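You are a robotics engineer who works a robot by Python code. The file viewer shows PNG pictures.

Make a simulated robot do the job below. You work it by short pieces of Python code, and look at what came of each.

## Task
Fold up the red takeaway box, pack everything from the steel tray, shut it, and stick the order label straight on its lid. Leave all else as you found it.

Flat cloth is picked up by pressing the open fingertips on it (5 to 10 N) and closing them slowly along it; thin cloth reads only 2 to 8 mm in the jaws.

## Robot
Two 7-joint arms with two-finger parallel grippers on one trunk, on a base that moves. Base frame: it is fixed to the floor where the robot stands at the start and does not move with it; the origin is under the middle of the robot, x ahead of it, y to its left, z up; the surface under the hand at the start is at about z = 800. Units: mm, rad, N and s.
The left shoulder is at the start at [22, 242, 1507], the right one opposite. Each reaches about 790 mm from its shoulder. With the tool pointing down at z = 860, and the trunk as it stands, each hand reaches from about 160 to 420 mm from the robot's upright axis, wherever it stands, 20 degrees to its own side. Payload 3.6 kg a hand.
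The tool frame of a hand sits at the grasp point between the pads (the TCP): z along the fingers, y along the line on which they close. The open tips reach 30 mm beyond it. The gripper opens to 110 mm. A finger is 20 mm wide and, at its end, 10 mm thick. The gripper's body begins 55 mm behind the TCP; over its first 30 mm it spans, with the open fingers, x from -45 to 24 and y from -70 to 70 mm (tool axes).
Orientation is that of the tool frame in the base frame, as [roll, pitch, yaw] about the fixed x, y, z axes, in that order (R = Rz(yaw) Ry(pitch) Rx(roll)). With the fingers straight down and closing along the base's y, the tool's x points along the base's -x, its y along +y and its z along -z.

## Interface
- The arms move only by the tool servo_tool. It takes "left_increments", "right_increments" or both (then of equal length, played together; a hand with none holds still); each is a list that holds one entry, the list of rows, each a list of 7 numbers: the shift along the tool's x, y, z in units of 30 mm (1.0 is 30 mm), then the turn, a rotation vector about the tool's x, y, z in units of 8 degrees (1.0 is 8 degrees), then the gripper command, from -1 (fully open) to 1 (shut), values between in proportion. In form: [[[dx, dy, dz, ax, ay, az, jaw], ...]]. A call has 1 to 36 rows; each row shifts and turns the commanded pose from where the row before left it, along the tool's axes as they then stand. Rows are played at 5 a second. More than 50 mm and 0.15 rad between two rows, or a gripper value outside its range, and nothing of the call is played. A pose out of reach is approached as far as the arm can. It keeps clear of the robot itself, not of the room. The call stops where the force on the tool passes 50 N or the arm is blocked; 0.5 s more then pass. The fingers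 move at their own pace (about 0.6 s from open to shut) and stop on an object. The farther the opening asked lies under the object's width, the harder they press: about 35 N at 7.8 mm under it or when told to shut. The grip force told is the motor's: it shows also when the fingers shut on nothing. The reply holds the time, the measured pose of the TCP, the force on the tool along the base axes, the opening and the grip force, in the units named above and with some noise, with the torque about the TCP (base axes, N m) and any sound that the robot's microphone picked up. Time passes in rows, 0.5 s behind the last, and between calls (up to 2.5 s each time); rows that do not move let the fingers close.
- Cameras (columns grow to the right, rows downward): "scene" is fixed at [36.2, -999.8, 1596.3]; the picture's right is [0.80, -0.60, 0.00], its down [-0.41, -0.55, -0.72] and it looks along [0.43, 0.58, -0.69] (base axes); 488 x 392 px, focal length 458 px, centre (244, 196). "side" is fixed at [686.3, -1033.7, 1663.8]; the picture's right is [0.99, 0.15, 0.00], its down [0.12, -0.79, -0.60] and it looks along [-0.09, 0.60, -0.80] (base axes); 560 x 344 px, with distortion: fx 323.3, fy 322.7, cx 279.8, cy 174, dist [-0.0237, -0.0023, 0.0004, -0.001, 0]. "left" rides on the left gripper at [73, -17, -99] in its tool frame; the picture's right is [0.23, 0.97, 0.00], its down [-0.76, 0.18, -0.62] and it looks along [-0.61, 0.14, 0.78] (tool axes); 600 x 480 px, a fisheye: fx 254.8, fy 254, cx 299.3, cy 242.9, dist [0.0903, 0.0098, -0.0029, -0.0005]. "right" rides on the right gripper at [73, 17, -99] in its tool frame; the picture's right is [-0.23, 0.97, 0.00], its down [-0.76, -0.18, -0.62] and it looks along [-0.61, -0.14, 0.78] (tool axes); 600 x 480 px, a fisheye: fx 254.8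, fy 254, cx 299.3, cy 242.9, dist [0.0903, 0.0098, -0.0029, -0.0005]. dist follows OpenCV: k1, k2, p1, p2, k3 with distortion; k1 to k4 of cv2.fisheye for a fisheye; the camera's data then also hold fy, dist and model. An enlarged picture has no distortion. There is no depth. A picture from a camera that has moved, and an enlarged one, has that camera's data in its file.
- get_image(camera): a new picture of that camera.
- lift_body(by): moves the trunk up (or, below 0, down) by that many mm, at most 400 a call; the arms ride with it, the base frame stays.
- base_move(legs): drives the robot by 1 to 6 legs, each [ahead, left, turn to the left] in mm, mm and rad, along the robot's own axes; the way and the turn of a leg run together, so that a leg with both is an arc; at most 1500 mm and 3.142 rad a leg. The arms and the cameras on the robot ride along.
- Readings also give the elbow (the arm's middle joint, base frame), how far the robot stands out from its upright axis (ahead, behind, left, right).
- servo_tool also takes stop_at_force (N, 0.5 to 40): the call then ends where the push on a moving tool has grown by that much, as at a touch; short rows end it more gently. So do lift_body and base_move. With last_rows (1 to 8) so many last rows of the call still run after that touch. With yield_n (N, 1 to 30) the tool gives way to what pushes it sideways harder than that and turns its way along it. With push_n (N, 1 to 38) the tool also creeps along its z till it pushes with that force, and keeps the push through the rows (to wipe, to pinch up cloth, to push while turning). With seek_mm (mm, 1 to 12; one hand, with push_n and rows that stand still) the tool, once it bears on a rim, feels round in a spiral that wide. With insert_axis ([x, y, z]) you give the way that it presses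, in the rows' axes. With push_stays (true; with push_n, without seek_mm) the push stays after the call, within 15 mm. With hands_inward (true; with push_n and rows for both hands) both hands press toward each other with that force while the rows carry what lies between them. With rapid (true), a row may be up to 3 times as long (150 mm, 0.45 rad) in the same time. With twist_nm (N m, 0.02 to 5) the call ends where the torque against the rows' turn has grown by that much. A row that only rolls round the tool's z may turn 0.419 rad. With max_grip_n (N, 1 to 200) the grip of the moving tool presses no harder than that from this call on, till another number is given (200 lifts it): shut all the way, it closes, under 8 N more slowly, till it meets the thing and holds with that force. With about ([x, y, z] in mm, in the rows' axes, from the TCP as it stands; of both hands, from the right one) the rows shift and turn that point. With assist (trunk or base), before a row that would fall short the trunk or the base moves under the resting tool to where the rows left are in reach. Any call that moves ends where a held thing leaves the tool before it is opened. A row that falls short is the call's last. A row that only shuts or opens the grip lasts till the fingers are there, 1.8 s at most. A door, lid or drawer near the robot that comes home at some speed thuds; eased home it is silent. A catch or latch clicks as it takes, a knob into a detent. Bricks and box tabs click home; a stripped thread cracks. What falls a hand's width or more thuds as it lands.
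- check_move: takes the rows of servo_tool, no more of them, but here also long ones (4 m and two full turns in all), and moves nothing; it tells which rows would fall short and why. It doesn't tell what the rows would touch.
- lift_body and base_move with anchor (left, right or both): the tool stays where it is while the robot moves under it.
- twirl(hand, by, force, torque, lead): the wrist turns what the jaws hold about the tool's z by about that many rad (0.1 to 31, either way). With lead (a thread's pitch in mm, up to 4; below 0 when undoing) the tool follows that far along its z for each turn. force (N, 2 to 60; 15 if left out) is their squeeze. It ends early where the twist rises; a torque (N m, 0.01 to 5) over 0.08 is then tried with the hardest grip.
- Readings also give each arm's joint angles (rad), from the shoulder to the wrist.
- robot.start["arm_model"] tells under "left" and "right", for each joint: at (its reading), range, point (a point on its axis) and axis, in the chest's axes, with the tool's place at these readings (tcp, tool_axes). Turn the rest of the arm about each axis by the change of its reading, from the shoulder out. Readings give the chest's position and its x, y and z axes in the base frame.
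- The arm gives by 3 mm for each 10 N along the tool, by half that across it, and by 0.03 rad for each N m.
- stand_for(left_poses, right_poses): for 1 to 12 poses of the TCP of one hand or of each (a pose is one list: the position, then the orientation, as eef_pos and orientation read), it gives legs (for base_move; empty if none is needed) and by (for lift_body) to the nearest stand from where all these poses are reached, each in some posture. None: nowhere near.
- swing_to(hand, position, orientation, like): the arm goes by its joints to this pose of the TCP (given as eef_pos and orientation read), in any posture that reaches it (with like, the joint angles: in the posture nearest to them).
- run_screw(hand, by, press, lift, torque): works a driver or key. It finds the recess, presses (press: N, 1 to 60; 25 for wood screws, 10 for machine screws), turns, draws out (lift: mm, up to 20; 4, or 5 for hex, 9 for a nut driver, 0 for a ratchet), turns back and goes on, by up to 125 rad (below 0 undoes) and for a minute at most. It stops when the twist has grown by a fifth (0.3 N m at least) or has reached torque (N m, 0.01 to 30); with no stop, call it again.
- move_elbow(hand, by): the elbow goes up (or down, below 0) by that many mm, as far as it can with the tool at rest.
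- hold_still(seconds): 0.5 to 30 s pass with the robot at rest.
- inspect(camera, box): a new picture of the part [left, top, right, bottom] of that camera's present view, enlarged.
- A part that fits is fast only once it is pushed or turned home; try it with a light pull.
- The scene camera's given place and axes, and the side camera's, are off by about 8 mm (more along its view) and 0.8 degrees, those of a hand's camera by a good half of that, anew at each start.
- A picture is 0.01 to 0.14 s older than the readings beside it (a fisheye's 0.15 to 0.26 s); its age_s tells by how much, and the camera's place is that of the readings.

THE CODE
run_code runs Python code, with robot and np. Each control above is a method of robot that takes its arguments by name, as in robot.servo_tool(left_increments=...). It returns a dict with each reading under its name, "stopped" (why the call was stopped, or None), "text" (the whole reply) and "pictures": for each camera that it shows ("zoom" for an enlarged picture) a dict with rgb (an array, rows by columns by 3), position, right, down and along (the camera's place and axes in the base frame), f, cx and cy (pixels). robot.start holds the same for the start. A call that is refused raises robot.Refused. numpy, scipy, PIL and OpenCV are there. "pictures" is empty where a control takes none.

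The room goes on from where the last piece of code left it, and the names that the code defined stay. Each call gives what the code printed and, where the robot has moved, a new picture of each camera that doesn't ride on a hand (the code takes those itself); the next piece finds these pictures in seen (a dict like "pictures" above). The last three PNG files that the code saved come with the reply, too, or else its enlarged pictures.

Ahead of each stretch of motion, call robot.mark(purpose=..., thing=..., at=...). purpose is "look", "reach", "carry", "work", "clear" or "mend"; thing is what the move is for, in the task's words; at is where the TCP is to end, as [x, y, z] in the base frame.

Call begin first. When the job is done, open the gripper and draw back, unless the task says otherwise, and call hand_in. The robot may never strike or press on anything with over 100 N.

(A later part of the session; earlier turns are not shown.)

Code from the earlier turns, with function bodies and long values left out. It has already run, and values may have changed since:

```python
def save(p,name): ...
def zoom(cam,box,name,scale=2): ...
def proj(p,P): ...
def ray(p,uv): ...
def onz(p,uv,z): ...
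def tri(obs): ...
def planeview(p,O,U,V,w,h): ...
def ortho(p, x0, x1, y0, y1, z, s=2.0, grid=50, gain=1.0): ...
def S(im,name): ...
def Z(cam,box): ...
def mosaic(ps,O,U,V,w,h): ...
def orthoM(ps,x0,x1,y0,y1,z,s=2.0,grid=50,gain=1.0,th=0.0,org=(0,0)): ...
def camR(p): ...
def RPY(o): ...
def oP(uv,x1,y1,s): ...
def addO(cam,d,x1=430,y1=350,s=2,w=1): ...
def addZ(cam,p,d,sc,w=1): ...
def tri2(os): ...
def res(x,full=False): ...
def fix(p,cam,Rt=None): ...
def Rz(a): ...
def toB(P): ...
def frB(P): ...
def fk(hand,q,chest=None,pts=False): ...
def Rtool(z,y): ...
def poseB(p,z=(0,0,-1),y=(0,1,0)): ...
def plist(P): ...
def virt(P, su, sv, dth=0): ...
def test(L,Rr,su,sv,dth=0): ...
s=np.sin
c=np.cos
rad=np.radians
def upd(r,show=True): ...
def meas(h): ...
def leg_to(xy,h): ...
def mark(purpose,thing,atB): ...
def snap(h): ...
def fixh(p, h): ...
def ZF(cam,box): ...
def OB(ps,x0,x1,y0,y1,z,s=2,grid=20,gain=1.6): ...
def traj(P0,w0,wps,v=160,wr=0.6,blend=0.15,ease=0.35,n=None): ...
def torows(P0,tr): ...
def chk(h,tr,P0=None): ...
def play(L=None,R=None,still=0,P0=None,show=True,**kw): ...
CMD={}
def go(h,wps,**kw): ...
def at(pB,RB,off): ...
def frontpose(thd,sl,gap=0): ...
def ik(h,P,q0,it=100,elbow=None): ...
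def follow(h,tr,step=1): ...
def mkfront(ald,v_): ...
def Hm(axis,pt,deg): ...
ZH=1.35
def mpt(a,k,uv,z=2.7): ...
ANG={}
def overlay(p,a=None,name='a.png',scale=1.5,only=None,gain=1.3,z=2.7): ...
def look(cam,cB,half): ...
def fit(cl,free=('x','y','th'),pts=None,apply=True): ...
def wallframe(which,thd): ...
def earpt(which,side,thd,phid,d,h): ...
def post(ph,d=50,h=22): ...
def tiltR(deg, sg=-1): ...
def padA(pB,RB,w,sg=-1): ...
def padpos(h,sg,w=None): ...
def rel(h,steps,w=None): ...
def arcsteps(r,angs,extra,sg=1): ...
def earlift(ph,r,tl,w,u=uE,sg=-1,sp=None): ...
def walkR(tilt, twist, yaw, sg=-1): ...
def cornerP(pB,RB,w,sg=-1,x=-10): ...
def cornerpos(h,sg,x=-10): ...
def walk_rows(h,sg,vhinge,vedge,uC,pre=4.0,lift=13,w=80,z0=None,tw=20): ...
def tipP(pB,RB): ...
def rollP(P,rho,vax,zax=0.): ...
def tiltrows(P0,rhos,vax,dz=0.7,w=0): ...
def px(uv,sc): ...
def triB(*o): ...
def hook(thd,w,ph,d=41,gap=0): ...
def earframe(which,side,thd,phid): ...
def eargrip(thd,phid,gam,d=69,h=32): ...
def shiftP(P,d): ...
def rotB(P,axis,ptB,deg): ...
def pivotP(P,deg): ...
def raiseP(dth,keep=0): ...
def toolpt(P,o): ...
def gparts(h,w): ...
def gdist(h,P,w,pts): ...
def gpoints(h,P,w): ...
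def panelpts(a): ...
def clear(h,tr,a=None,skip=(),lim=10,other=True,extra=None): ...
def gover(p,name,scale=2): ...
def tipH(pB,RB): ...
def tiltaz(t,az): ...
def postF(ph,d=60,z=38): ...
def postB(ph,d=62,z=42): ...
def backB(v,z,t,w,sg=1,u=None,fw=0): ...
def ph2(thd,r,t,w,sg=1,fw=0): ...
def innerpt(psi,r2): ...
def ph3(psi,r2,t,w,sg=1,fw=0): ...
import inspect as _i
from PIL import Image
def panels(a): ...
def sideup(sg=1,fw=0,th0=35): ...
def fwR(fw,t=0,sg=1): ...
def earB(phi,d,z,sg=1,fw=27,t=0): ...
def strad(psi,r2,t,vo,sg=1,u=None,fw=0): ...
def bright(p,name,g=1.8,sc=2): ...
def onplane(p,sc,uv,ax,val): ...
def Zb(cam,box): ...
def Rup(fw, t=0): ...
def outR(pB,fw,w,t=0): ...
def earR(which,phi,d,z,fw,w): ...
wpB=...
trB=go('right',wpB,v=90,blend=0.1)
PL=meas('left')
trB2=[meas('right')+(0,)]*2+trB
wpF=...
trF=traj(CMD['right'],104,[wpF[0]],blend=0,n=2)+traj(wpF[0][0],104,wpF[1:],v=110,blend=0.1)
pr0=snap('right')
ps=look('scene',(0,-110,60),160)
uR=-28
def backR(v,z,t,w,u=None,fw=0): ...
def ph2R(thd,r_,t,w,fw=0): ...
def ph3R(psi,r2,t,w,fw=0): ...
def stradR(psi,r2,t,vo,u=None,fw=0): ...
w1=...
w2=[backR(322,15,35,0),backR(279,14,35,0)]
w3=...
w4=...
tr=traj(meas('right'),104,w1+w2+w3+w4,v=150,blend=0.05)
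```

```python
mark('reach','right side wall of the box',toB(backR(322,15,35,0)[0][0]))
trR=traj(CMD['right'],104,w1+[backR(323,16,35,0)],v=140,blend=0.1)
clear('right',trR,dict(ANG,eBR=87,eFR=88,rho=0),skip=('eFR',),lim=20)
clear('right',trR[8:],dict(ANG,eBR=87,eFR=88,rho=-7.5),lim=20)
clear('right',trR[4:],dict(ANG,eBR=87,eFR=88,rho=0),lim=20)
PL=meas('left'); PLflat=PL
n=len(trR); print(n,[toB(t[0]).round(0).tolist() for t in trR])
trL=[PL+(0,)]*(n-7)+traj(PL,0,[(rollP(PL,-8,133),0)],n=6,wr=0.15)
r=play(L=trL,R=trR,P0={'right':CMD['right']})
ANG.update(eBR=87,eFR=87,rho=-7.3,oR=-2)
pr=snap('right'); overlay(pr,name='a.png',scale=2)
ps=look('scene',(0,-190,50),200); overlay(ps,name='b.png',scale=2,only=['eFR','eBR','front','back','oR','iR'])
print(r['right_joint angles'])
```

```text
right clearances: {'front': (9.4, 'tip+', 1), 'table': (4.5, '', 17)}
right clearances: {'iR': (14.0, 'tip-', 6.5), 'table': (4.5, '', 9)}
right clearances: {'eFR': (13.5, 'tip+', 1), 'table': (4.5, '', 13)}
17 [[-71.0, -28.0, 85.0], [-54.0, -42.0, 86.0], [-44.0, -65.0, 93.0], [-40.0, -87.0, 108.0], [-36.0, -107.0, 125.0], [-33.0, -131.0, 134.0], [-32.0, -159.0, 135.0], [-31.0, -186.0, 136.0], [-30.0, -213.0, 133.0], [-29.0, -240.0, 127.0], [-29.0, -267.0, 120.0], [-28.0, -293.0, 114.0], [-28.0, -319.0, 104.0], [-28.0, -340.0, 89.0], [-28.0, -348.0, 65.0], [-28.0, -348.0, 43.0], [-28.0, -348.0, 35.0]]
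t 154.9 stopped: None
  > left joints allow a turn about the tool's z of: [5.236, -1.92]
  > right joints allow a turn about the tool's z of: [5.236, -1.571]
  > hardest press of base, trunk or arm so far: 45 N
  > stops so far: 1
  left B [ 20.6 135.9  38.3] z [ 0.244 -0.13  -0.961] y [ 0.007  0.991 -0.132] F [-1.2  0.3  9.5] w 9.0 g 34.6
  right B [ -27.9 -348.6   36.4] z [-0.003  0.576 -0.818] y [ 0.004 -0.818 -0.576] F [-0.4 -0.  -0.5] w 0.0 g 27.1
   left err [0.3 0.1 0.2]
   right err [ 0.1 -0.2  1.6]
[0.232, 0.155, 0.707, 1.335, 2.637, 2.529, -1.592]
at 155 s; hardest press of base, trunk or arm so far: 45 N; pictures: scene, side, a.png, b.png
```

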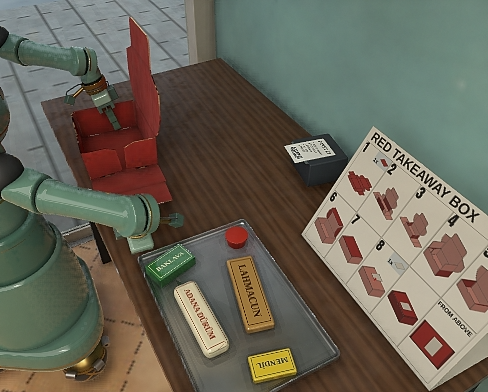

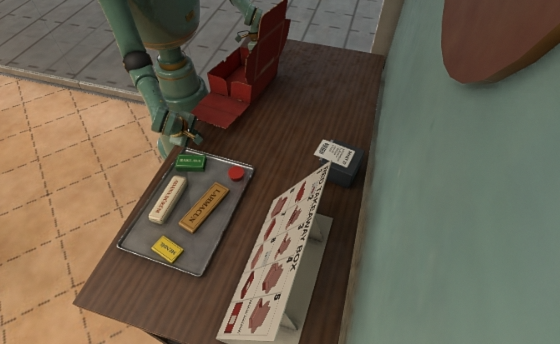

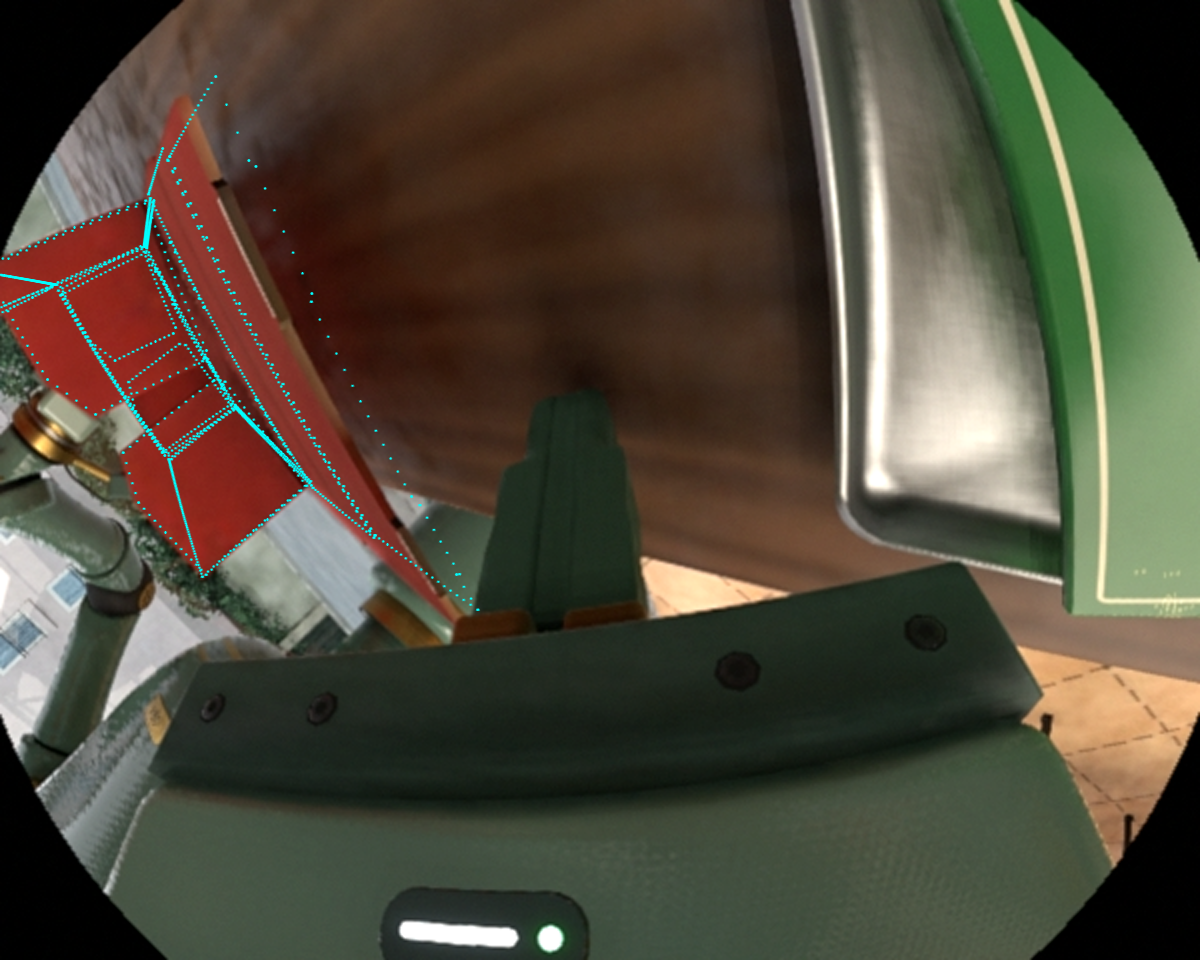

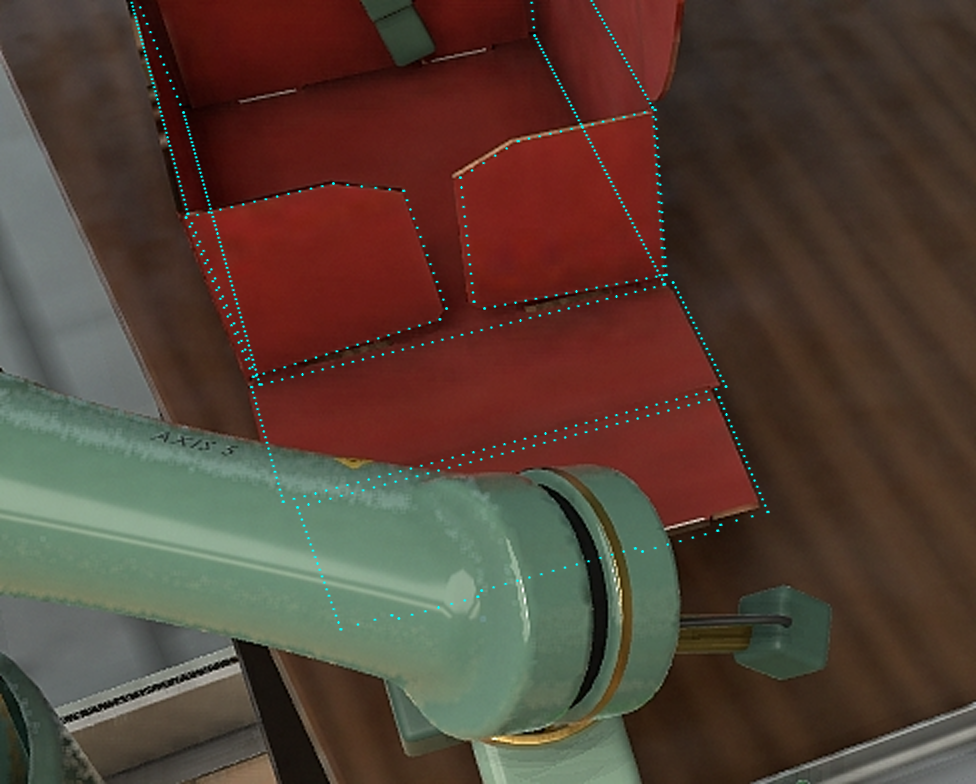

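```python
mark('work','right side wall of the box',toB(ph2R(64,120,31,0)[0][0]))
a=traj(CMD['right'],0,[backR(277,14,35,0)],v=90)
b=traj(a[-1][:2],0,[backR(267,15,35,0)],n=5,v=15)
c_=traj(b[-1][:2],0,[backR(249,46,35,0),ph2R(39,119,35,0),ph2R(52,120,34,0),ph2R(64,120,31,0)],v=85,blend=0.1)
trL=[CMD['left']+(0,)]*len(a)+traj(CMD['left'],0,[(rollP(CMD['left'],8,133),0)],n=5,wr=0.2)
r=play(L=trL,R=a+b+c_,P0=dict(CMD))
ANG.update(rho=0,oR=56,iR=28)
pr=snap('right'); overlay(pr,name='a.png',scale=2)
pd=look('side',(0,-150,60),220); overlay(pd,name='b.png',scale=2,only=['eFR','eBR','front','back','oR','iR'])
print(r['right_joint angles'])
```

```text
t 159.4 stopped: None
  > left joints allow a turn about the tool's z of: [5.061, -1.745]
  > right joints allow a turn about the tool's z of: [4.189, -1.92]
  > hardest press of base, trunk or arm so far: 45 N
  > stops so far: 1
  left B [ 21.2 129.6  38.2] z [ 0.247 -0.003 -0.969] y [ 0.008  1.    -0.002] F [1.7 0.6 9.2] w 9.0 g 35.6
  right B [ -28.8 -212.7  128. ] z [ 0.005  0.516 -0.857] y [ 0.003 -0.857 -0.515] F [-0.6 -0.7 -0.9] w 0.0 g 27.3
   left err [ 1.  -0.9  0.1]
   right err [-0.8 -1.8 -1.2]
[0.08, 0.021, 0.344, 1.941, 2.461, 2.85, -1.321]
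at 159 s; hardest press of base, trunk or arm so far: 45 N; pictures: scene, side, a.png, b.png
```

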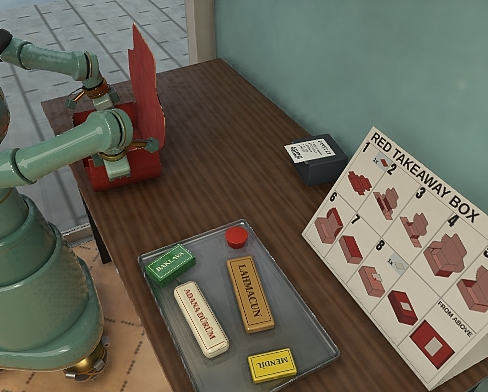

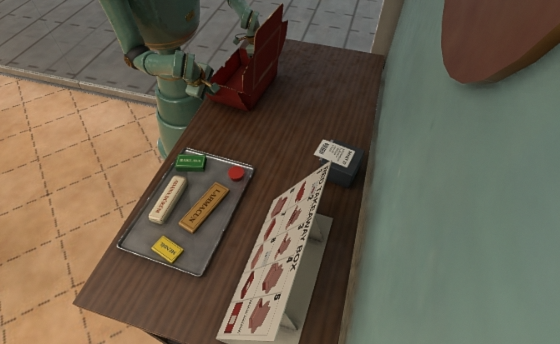

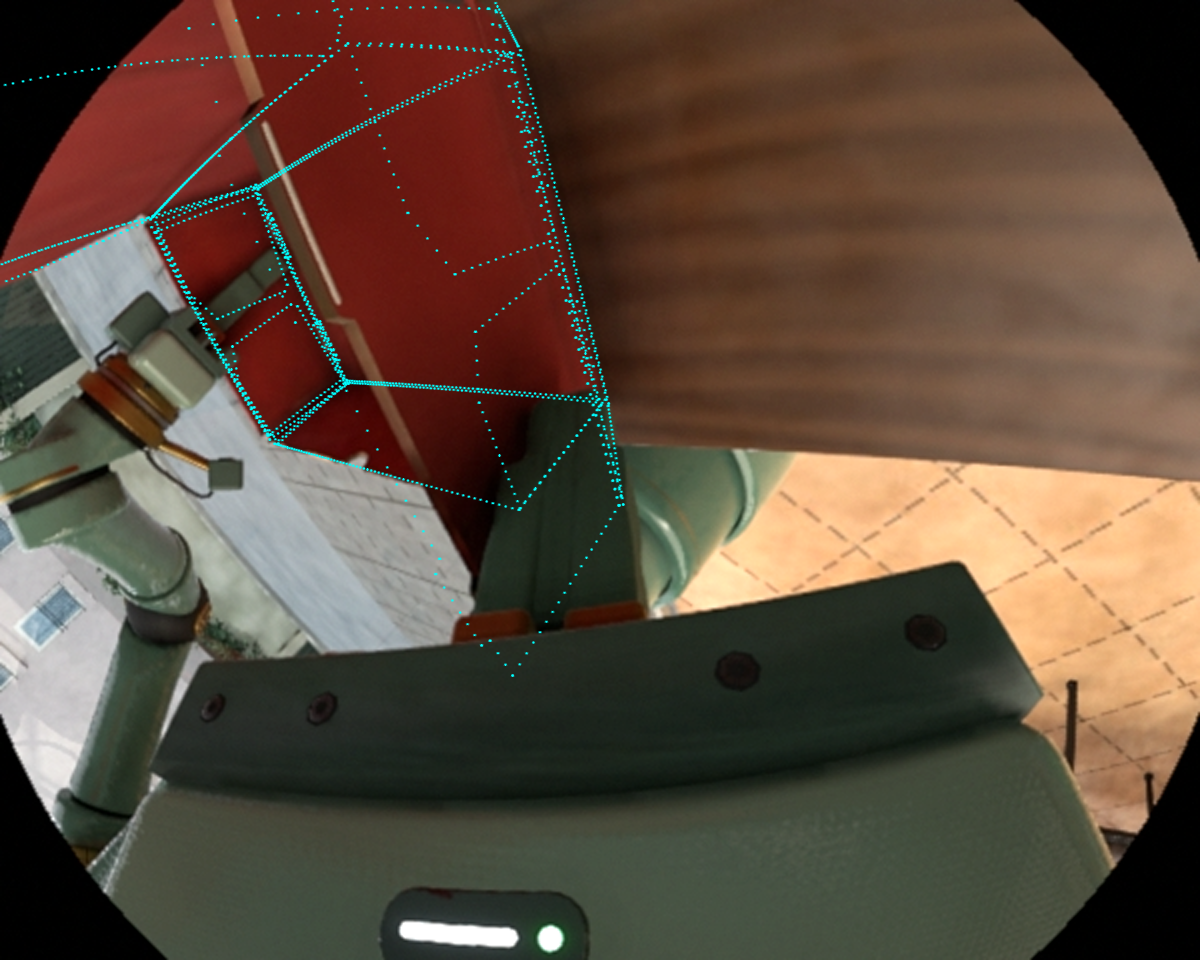

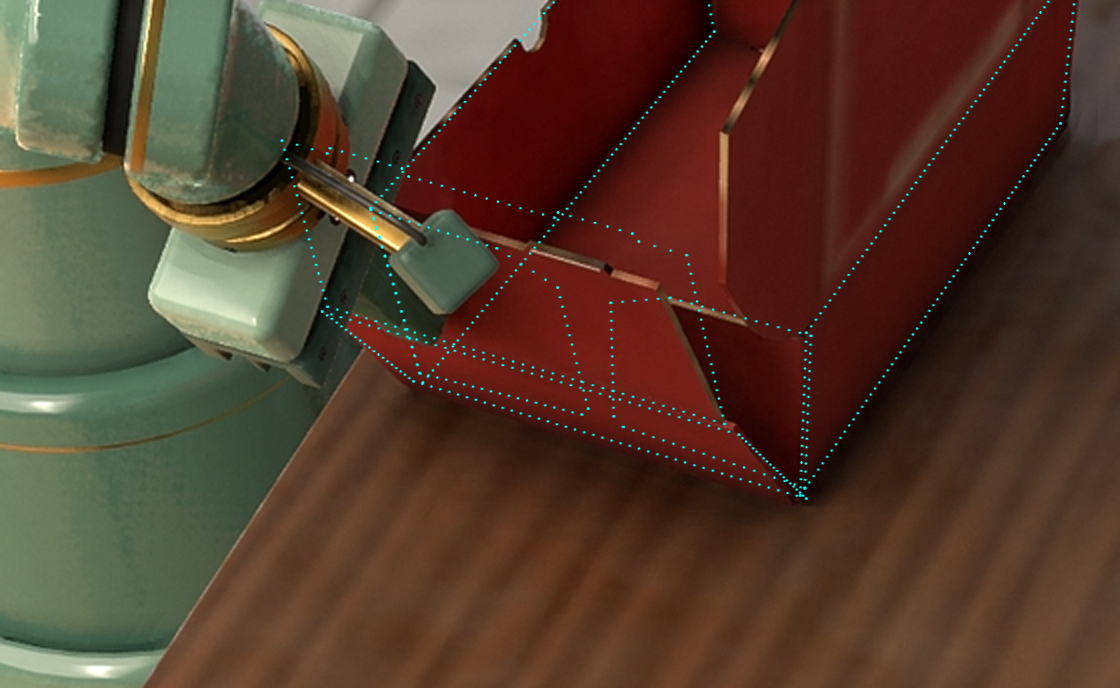

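```python
wp=[ph2R(78,121,28,0,fw=4),ph2R(90,122,24,0,fw=7),ph3R(28,36,22,10,fw=9),ph3R(45,40,21,32,fw=10),ph3R(61,44,20,58,fw=10),ph3R(76,46,20,68,fw=10)]
mark('work','right inner wall of the box',toB(wp[-1][0][0]))
tr=go('right',wp,v=70,blend=0.1)
print([round(t[2]) for t in tr]); follow('right',tr,3)
t=chk('right',tr); clear('right',tr,dict(ANG,oR=90,iR=76),skip=('oR','iR','rR','eFR','eBR'),lim=25)
if 'every row' in t:
    r=play(R=tr)
    ANG.update(oR=88,iR=78,eFR=89,eBR=89)
    pr=snap('right'); overlay(pr,name='a.png',scale=2)
    pd=look('side',(0,-130,60),200); overlay(pd,name='b.png',scale=2,only=['front','back','oR','iR'])
    print(r['right_joint angles'])
```

```text
[0, 0, 0, 0, 0, 6, 24, 51, 65, 68]
1 [ 0.08  0.01  0.34  1.95  2.45  2.84 -1.32] 0.0 elb [-295. -226.  206.] wr [ -31. -306.  293.]
4 [ 0.05 -0.1   0.27  2.08  2.36  2.77 -1.26] 0.0 elb [-305. -191.  206.] wr [ -44. -261.  311.]
7 [ 0.   -0.28  0.21  2.15  2.26  2.55 -1.2 ] 0.0 elb [-320. -133.  215.] wr [ -60. -210.  315.]
10 [-0.01 -0.38  0.26  2.09  2.3   2.35 -1.17] 0.0 elb [-326. -106.  223.] wr [ -61. -202.  291.]
right 10 rows: every row is in reach
right clearances: {}
t 162.9 stopped: None
  > right joints allow a turn about the tool's z of: [0.0, -2.443]
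  > hardest press of base, trunk or arm so far: 45 N
  > stops so far: 1
  left B [ 20.2 129.7  37.5] z [ 0.248  0.001 -0.969] y [0.012 1.    0.004] F [1.1 1.4 9.9] w 9.0 g 35.1
  right B [ -30.2 -134.6  118.5] z [ 0.16   0.349 -0.923] y [ 0.062 -0.937 -0.344] F [-0.3  1.   3.4] w 68.3 g 0.6
   right err [0.1 2.  3. ]
[-0.058, -0.079, 0.045, 2.103, 2.609, 2.281, -0.784]
at 163 s; hardest press of base, trunk or arm so far: 45 N; pictures: scene, side, a.png, b.png
```

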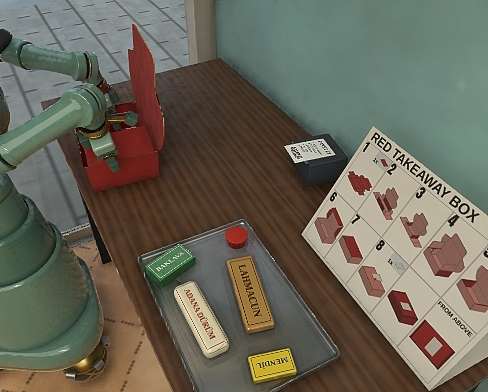

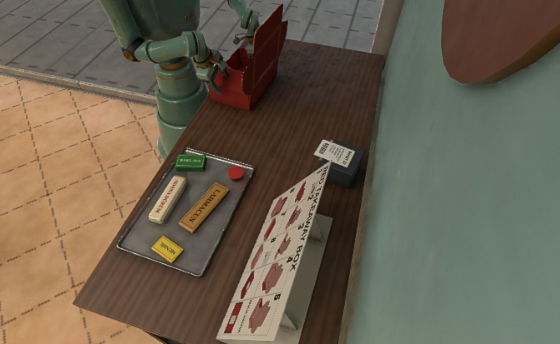

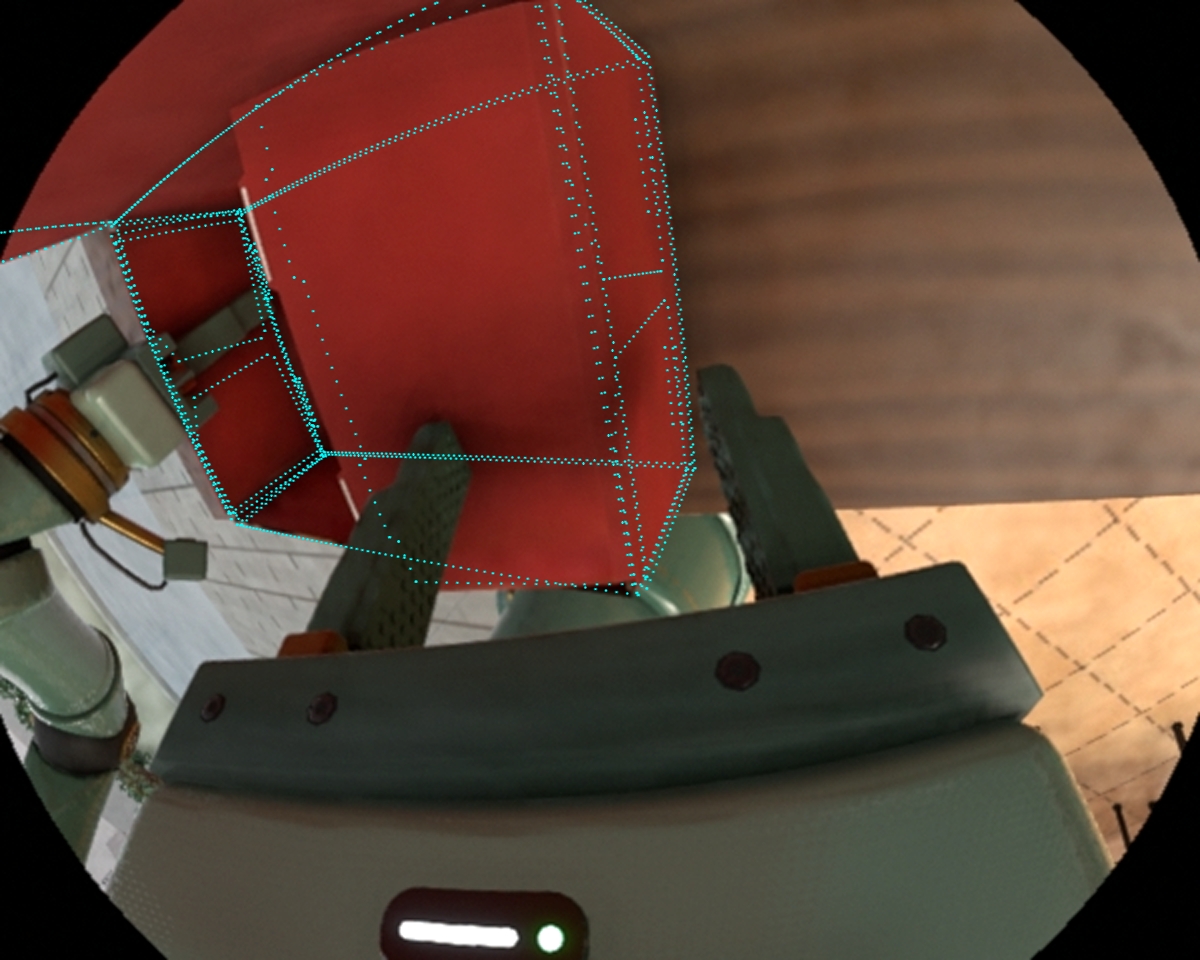

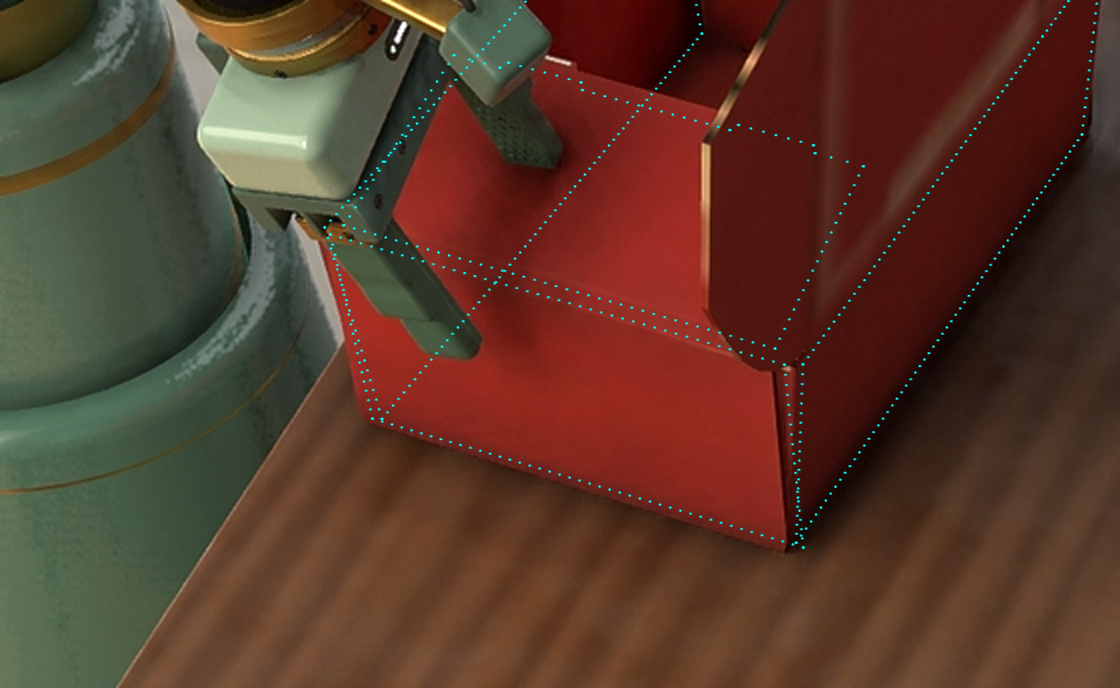

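```python
wp=[ph3R(92,47,18,53,fw=10),stradR(110,42,15,138,-26,11),stradR(128,50,11,136.5,-22,12),stradR(145,56,6,136,-18,13),stradR(158,60,2,135.5,-15,14)]
tr=traj(CMD['right'],68,wp,v=50,blend=0.1)
print([round(t[2],1) for t in tr])
# widths in steps of over 3 mm
ws=[t[2] for t in tr]; tr2=[]; last=68
for t in tr:
    w=t[2] if last-t[2]>=3.3 else last
    tr2.append((t[0],t[1],w)); last=w
for w in (last-4.5,last-9,last-13.5,last-18,7,0,0):
    ww=max(w,8.7)
    tr2.append((*at((-14,-(135.2-ww/2) if w>8.7 else -130.2,29-4*(last-ww)/(last-8.7)),Rup(14),(0,0,30)),w))
print([round(t[2],1) for t in tr2])
mark('work','right inner wall of the box',toB(tr2[-1][0]))
t=chk('right',tr2); clear('right',tr2,dict(ANG,oR=90,iR=180),skip=('oR','iR','rR','eFR','eBR'),lim=25)
if 'every row' in t:
    r=play(R=tr2,P0={'right':CMD['right']},still=1)
    ANG.update(oR=90,iR=180,eFR=90,eBR=90)
    pr=snap('right'); overlay(pr,name='a.png',scale=2)
    p2=look('left',(0,-126,8),75); bright(p2,'b.png')
    print(r['right_joint angles'])
```

```text
[65.6, 58.7, 53.0, 51.4, 50.1, 46.9, 40.9, 34.5, 32.1]
[68, 58.7, 53.0, 53.0, 53.0, 46.9, 40.9, 34.5, 34.5, 30.0, 25.5, 21.0, 16.5, 7, 0, 0]
right 16 rows: every row is in reach
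right clearances: {'bottom': (19.9, 'tip-', 16), 'table': (22.6, '', 16)}
t 166.3 stopped: None
  > left_mean force: [2.11, 3.52, 8.75]
  > right_mean force: [-2.75, -2.75, 12.57]
  > right joints allow a turn about the tool's z of: [0.0, -3.316]
  > hardest press of base, trunk or arm so far: 45 N
  > stops so far: 1
  left B [ 20.1 131.   38.7] z [ 0.245  0.006 -0.97 ] y [0.005 1.    0.007] F [3.5 5.2 8.7] w 9.0 g 34.9
  right B [ -20.4 -128.8   60.2] z [ 0.246 -0.006 -0.969] y [-0.005 -1.     0.004] F [-2.9 -3.6 11.5] w 8.8 g 35.4
   right err [0.8 1.4 6.1]
[-0.084, -0.04, -0.213, 1.936, 2.4, 1.906, -0.386]
at 166 s; hardest press of base, trunk or arm so far: 45 N; pictures: scene, side, a.png, b.png
```

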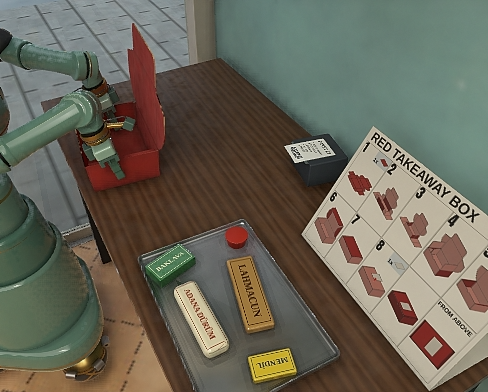

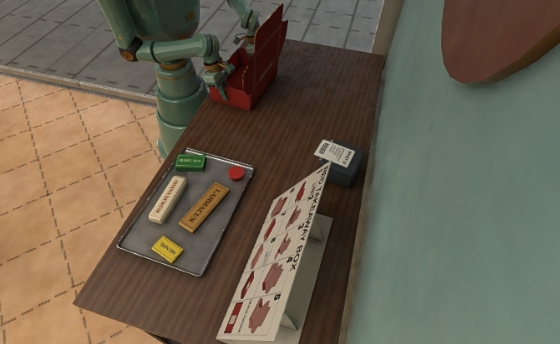

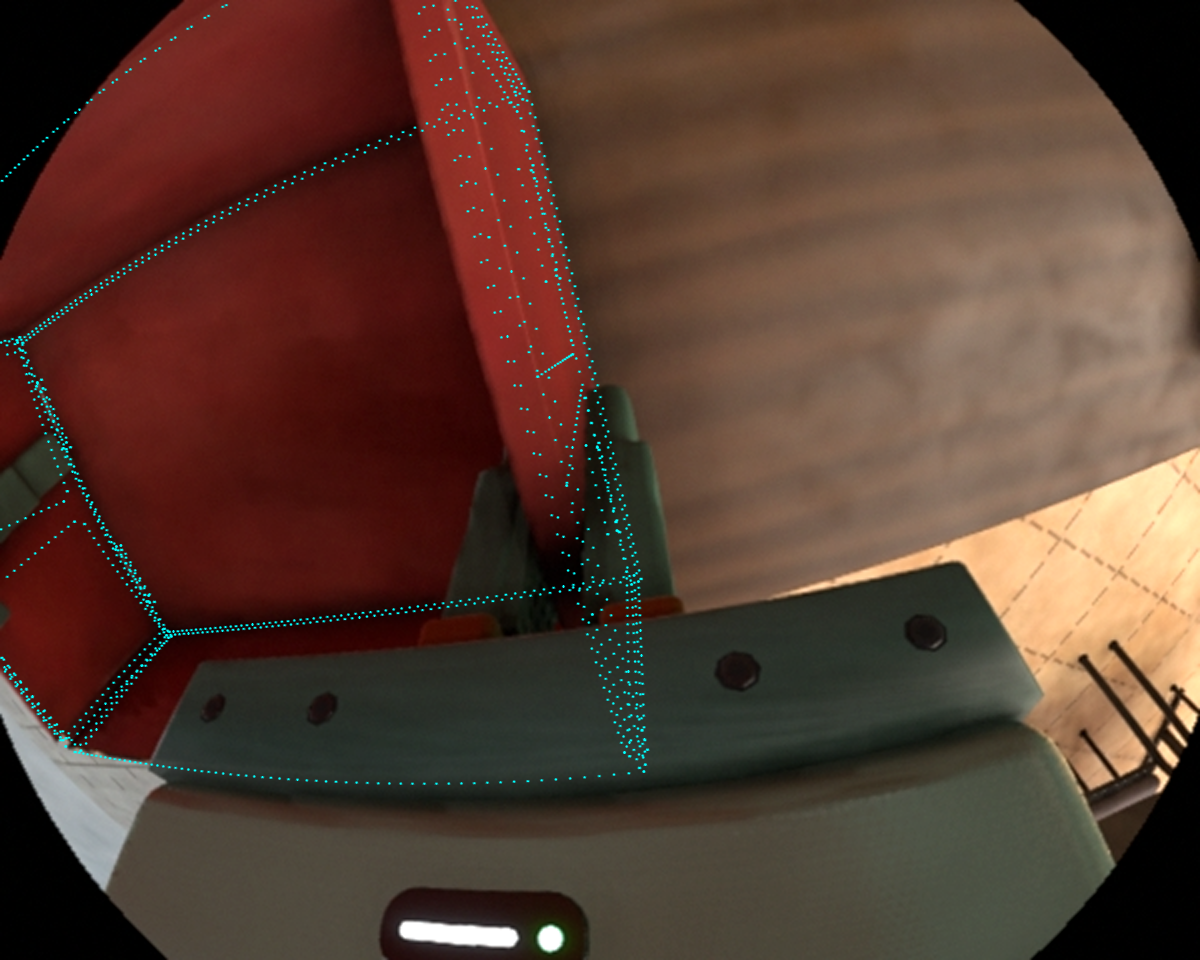

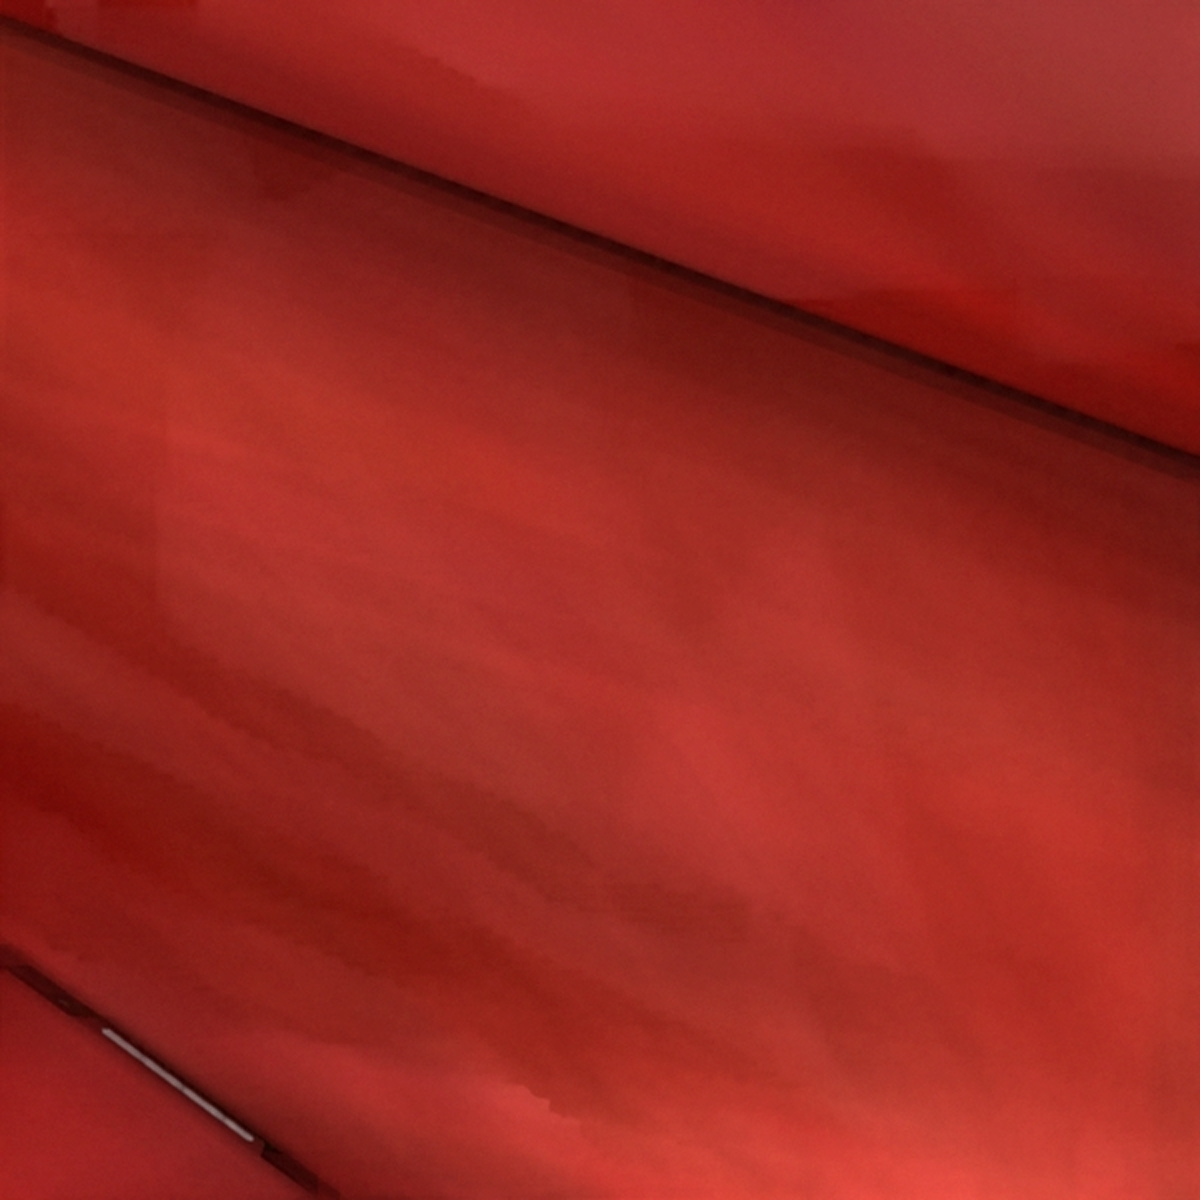

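```python
mark('work','right inner wall of the box',(-21,-130,37))
P=CMD['right']
trR=[P+(0,)]+traj(P,0,[(shiftP(P,(0,-0.8,-13)),0)],v=25)
r=play(R=trR,P0={'right':P},max_grip_n=6)
if not r['stopped']:
    P=meas('right')
    trR=[shiftP(P,(0,0,-d))+(0,) for d in np.arange(2.5,28,2.5)]
    r=play(R=trR,still=1,stop_at_force=29)
print('tip',toB(meas('right')[0]+30*meas('right')[1][:,2]))
pl=snap('left'); Image.fromarray(pl['rgb']).resize((1200,960),Image.LANCZOS).save('a.png')
p2=look('left',(0,-126,8),75); bright(p2,'b.png')
```

```text
t 167.8 stopped: None
  > right joints allow a turn about the tool's z of: [0.0, -3.316]
  > heard: click, click
  > hardest press of base, trunk or arm so far: 45 N
  > stops so far: 1
  left B [ 20.1 131.   38.7] z [ 0.245  0.004 -0.969] y [0.006 1.    0.005] F [0.8 3.7 9.7] w 9.0 g 35.1
  right B [ -19.3 -129.4   46.7] z [ 0.238 -0.001 -0.971] y [-0.001 -1.     0.001] F [0.1 0.1 9.9] w 9.5 g 8.2
   right err [2.  1.6 5.6]
t 170.1 stopped: stopped in row 9 (right hand): the force on the tool changed by as much as was asked; the commanded pose now lies on the row's line, as far along as the tool got
  > right joints allow a turn about the tool's z of: [0.0, -3.316]
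  > hardest press of base, trunk or arm so far: 45 N
  > stops so far: 1
  > stopped in row 9 (right hand): the force on the tool changed by as much as was asked; the commanded pose now lies on the row's line, as far along as the tool got
  left B [ 21.3 132.2  38.6] z [ 0.245  0.002 -0.97 ] y [0.004 1.    0.003] F [1.  0.2 0.4] w 9.0 g 34.6
  right B [ -19.  -129.4   39.2] z [ 0.221  0.003 -0.975] y [-0.004 -1.    -0.004] F [ 1.9 -0.9  7.7] w 9.7 g 7.0
   right err [ 0.2 -0.  20. ]
tip [ -12.402 -129.345    9.943]
at 170 s; hardest press of base, trunk or arm so far: 45 N; pictures: scene, side, a.png, b.png
```

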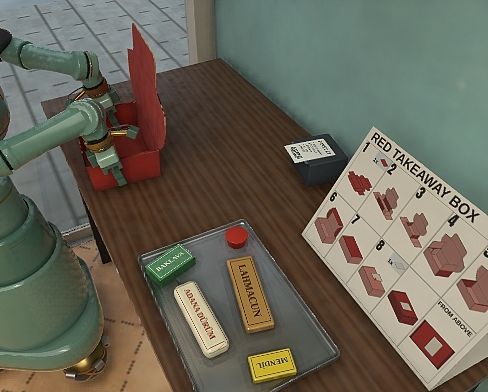

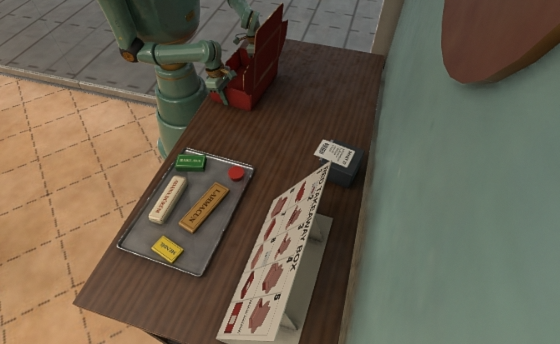

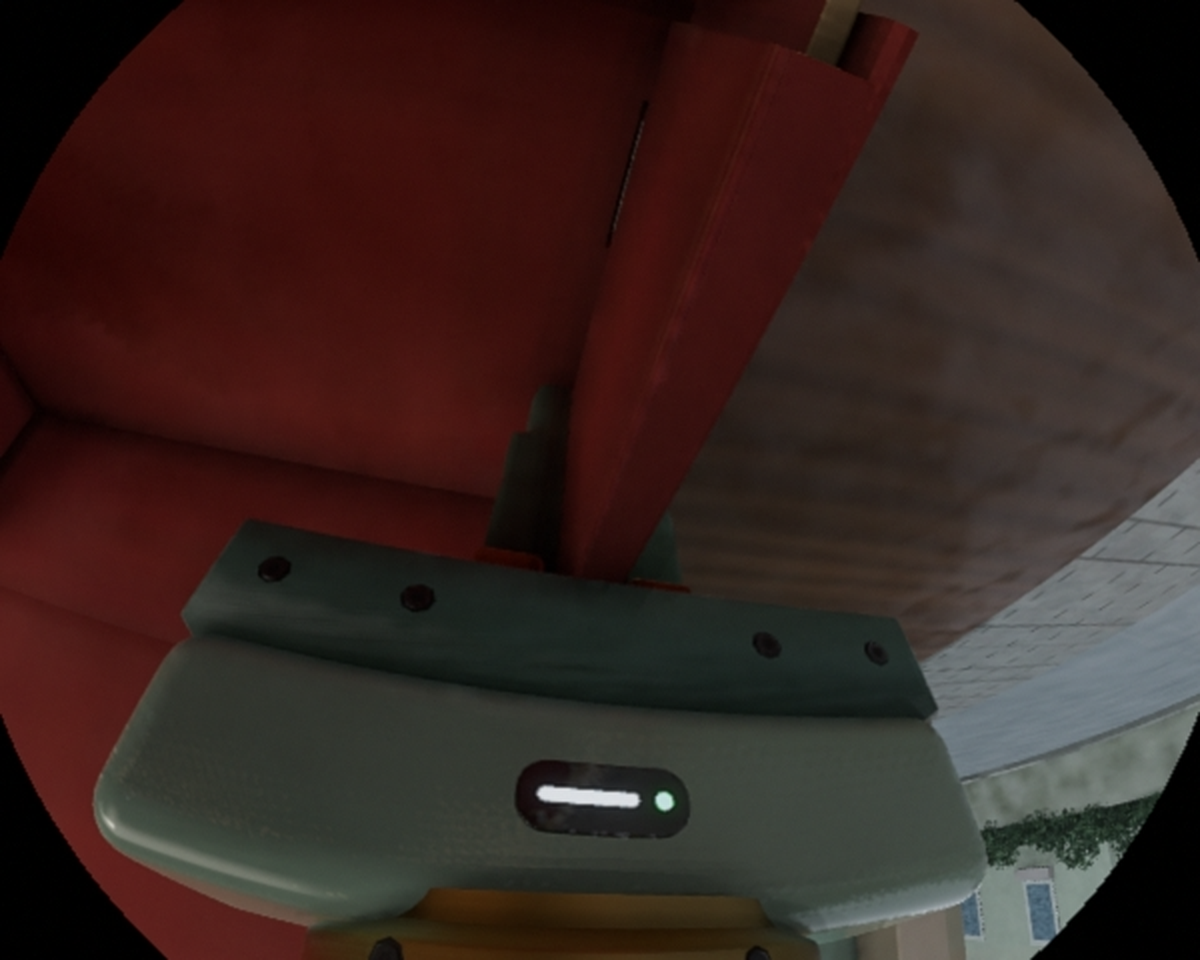

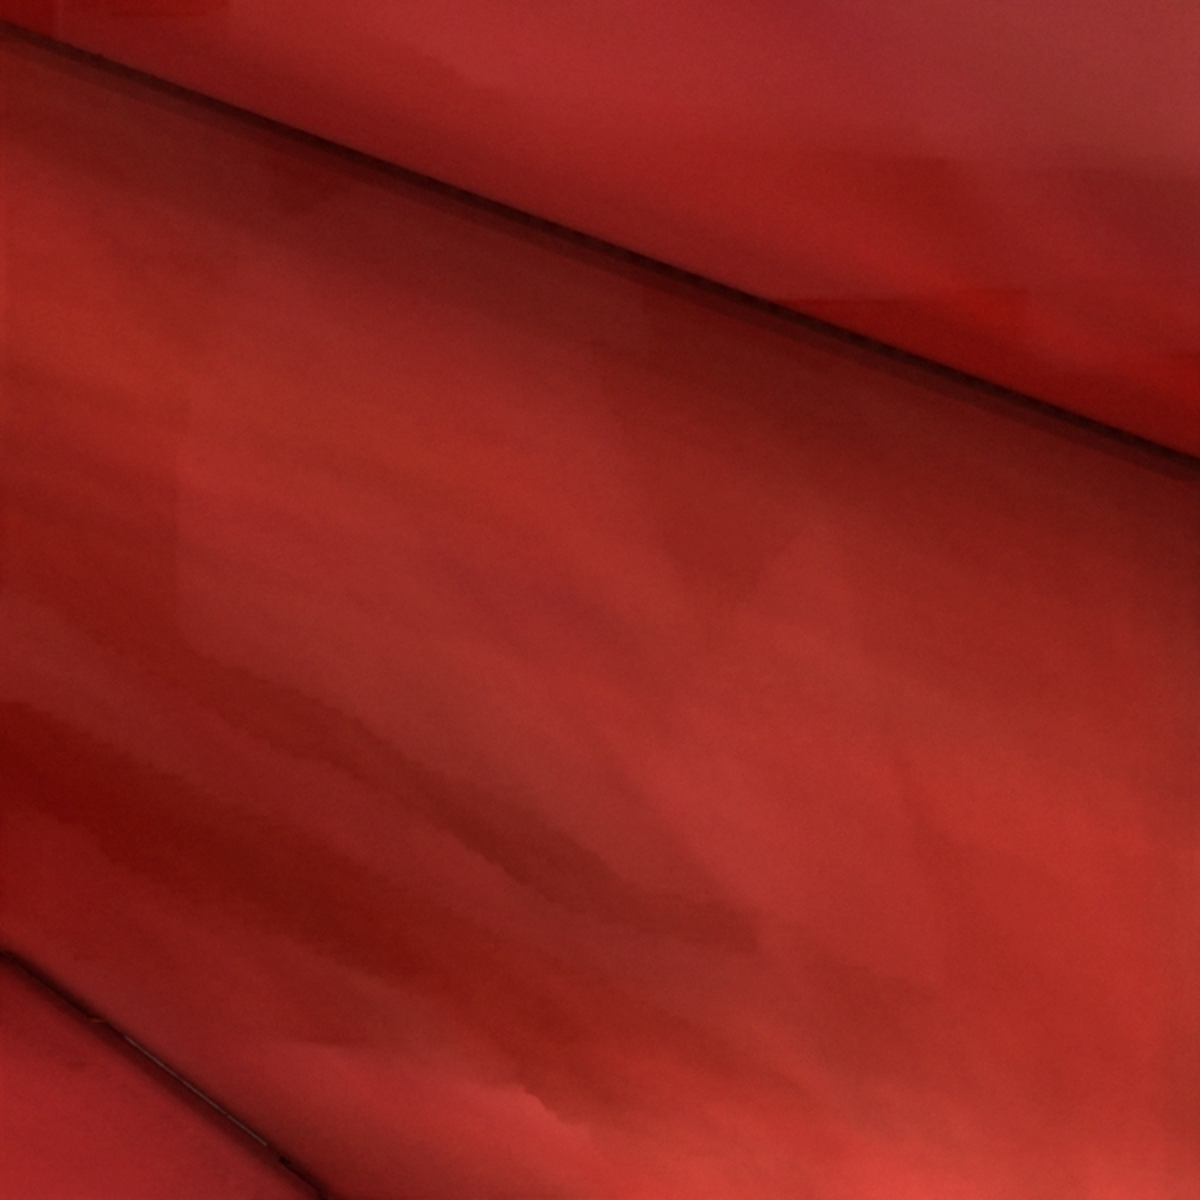

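```python
ITEM0={'baklava':([(340,-369.3),(344.5,-412.3),(260.3,-422.1),(255.2,-379)],830),
'lahmacun':([(446.5,-487.7),(381.7,-635.9),(340.2,-617.9),(403.9,-470.2)],822),
'mendil':([(367.9,-700.6),(352.9,-735.6),(287.4,-705.8),(302.4,-671.5)],818.5),
'adana':([(281.1,-481.7),(260.3,-605.8)],836.5),'sauce':([(461.1,-419.4)],827.8)}
for k,(q,z) in ITEM0.items():
    Q=np.array([toB(np.array([*p,z])) for p in q]); print(k,Q.mean(0).round(0),Q[:,:2].round(0).tolist())
for n,p in dict(NL=(730.4,-273.4,874.5),NR=(704.5,-344.8,874.5),FL=(837,-312.2,874.5),FR=(811.6,-383.3,874.5),sheetBL=(579,-501,800),sheetTL=(730,-523,1045)).items(): print(n,toB(np.array(p)).round(0))
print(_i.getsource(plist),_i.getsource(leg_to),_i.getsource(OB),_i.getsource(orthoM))
ps=look('scene',(110,-570,15),260); bright(ps,'a.png',1.1)
pd=look('side',(110,-570,15),330); bright(pd,'b.png',1.2)
pd2=look('side',(470,-280,60),150); bright(pd2,'c.png',1.3)
```

```text
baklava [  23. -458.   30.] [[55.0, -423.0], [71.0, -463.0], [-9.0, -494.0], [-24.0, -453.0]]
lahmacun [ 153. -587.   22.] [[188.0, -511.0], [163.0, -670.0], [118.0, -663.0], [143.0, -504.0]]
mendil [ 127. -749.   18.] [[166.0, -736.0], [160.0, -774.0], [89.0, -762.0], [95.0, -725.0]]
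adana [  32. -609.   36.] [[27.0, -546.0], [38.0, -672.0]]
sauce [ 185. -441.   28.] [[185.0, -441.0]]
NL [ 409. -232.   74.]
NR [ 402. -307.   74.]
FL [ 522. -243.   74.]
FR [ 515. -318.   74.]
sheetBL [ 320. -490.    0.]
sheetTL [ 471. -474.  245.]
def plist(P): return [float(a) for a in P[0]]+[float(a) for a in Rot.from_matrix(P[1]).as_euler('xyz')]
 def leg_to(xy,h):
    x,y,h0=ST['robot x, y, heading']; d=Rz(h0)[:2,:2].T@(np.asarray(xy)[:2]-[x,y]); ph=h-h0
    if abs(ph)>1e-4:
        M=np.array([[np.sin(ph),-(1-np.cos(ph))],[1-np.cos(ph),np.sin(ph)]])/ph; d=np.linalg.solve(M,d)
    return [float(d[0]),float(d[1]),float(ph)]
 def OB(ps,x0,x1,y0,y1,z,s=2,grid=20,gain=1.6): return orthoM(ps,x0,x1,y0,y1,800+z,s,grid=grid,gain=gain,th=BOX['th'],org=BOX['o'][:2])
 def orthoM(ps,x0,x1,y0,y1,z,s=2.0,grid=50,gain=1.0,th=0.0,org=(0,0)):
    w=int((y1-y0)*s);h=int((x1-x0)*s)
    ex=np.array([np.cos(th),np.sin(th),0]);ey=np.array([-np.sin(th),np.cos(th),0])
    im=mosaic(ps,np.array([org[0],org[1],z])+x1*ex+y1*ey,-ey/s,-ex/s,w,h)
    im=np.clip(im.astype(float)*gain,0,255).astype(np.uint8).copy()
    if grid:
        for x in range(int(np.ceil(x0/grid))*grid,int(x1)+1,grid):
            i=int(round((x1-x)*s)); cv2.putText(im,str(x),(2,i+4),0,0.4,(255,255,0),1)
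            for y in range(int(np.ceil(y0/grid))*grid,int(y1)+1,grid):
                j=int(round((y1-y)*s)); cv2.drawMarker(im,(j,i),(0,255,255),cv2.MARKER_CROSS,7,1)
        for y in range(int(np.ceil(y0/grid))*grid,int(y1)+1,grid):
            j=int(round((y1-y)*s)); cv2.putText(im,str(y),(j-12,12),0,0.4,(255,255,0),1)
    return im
at 170 s; hardest press of base, trunk or arm so far: 45 N; pictures: a.png, b.png, c.png
```

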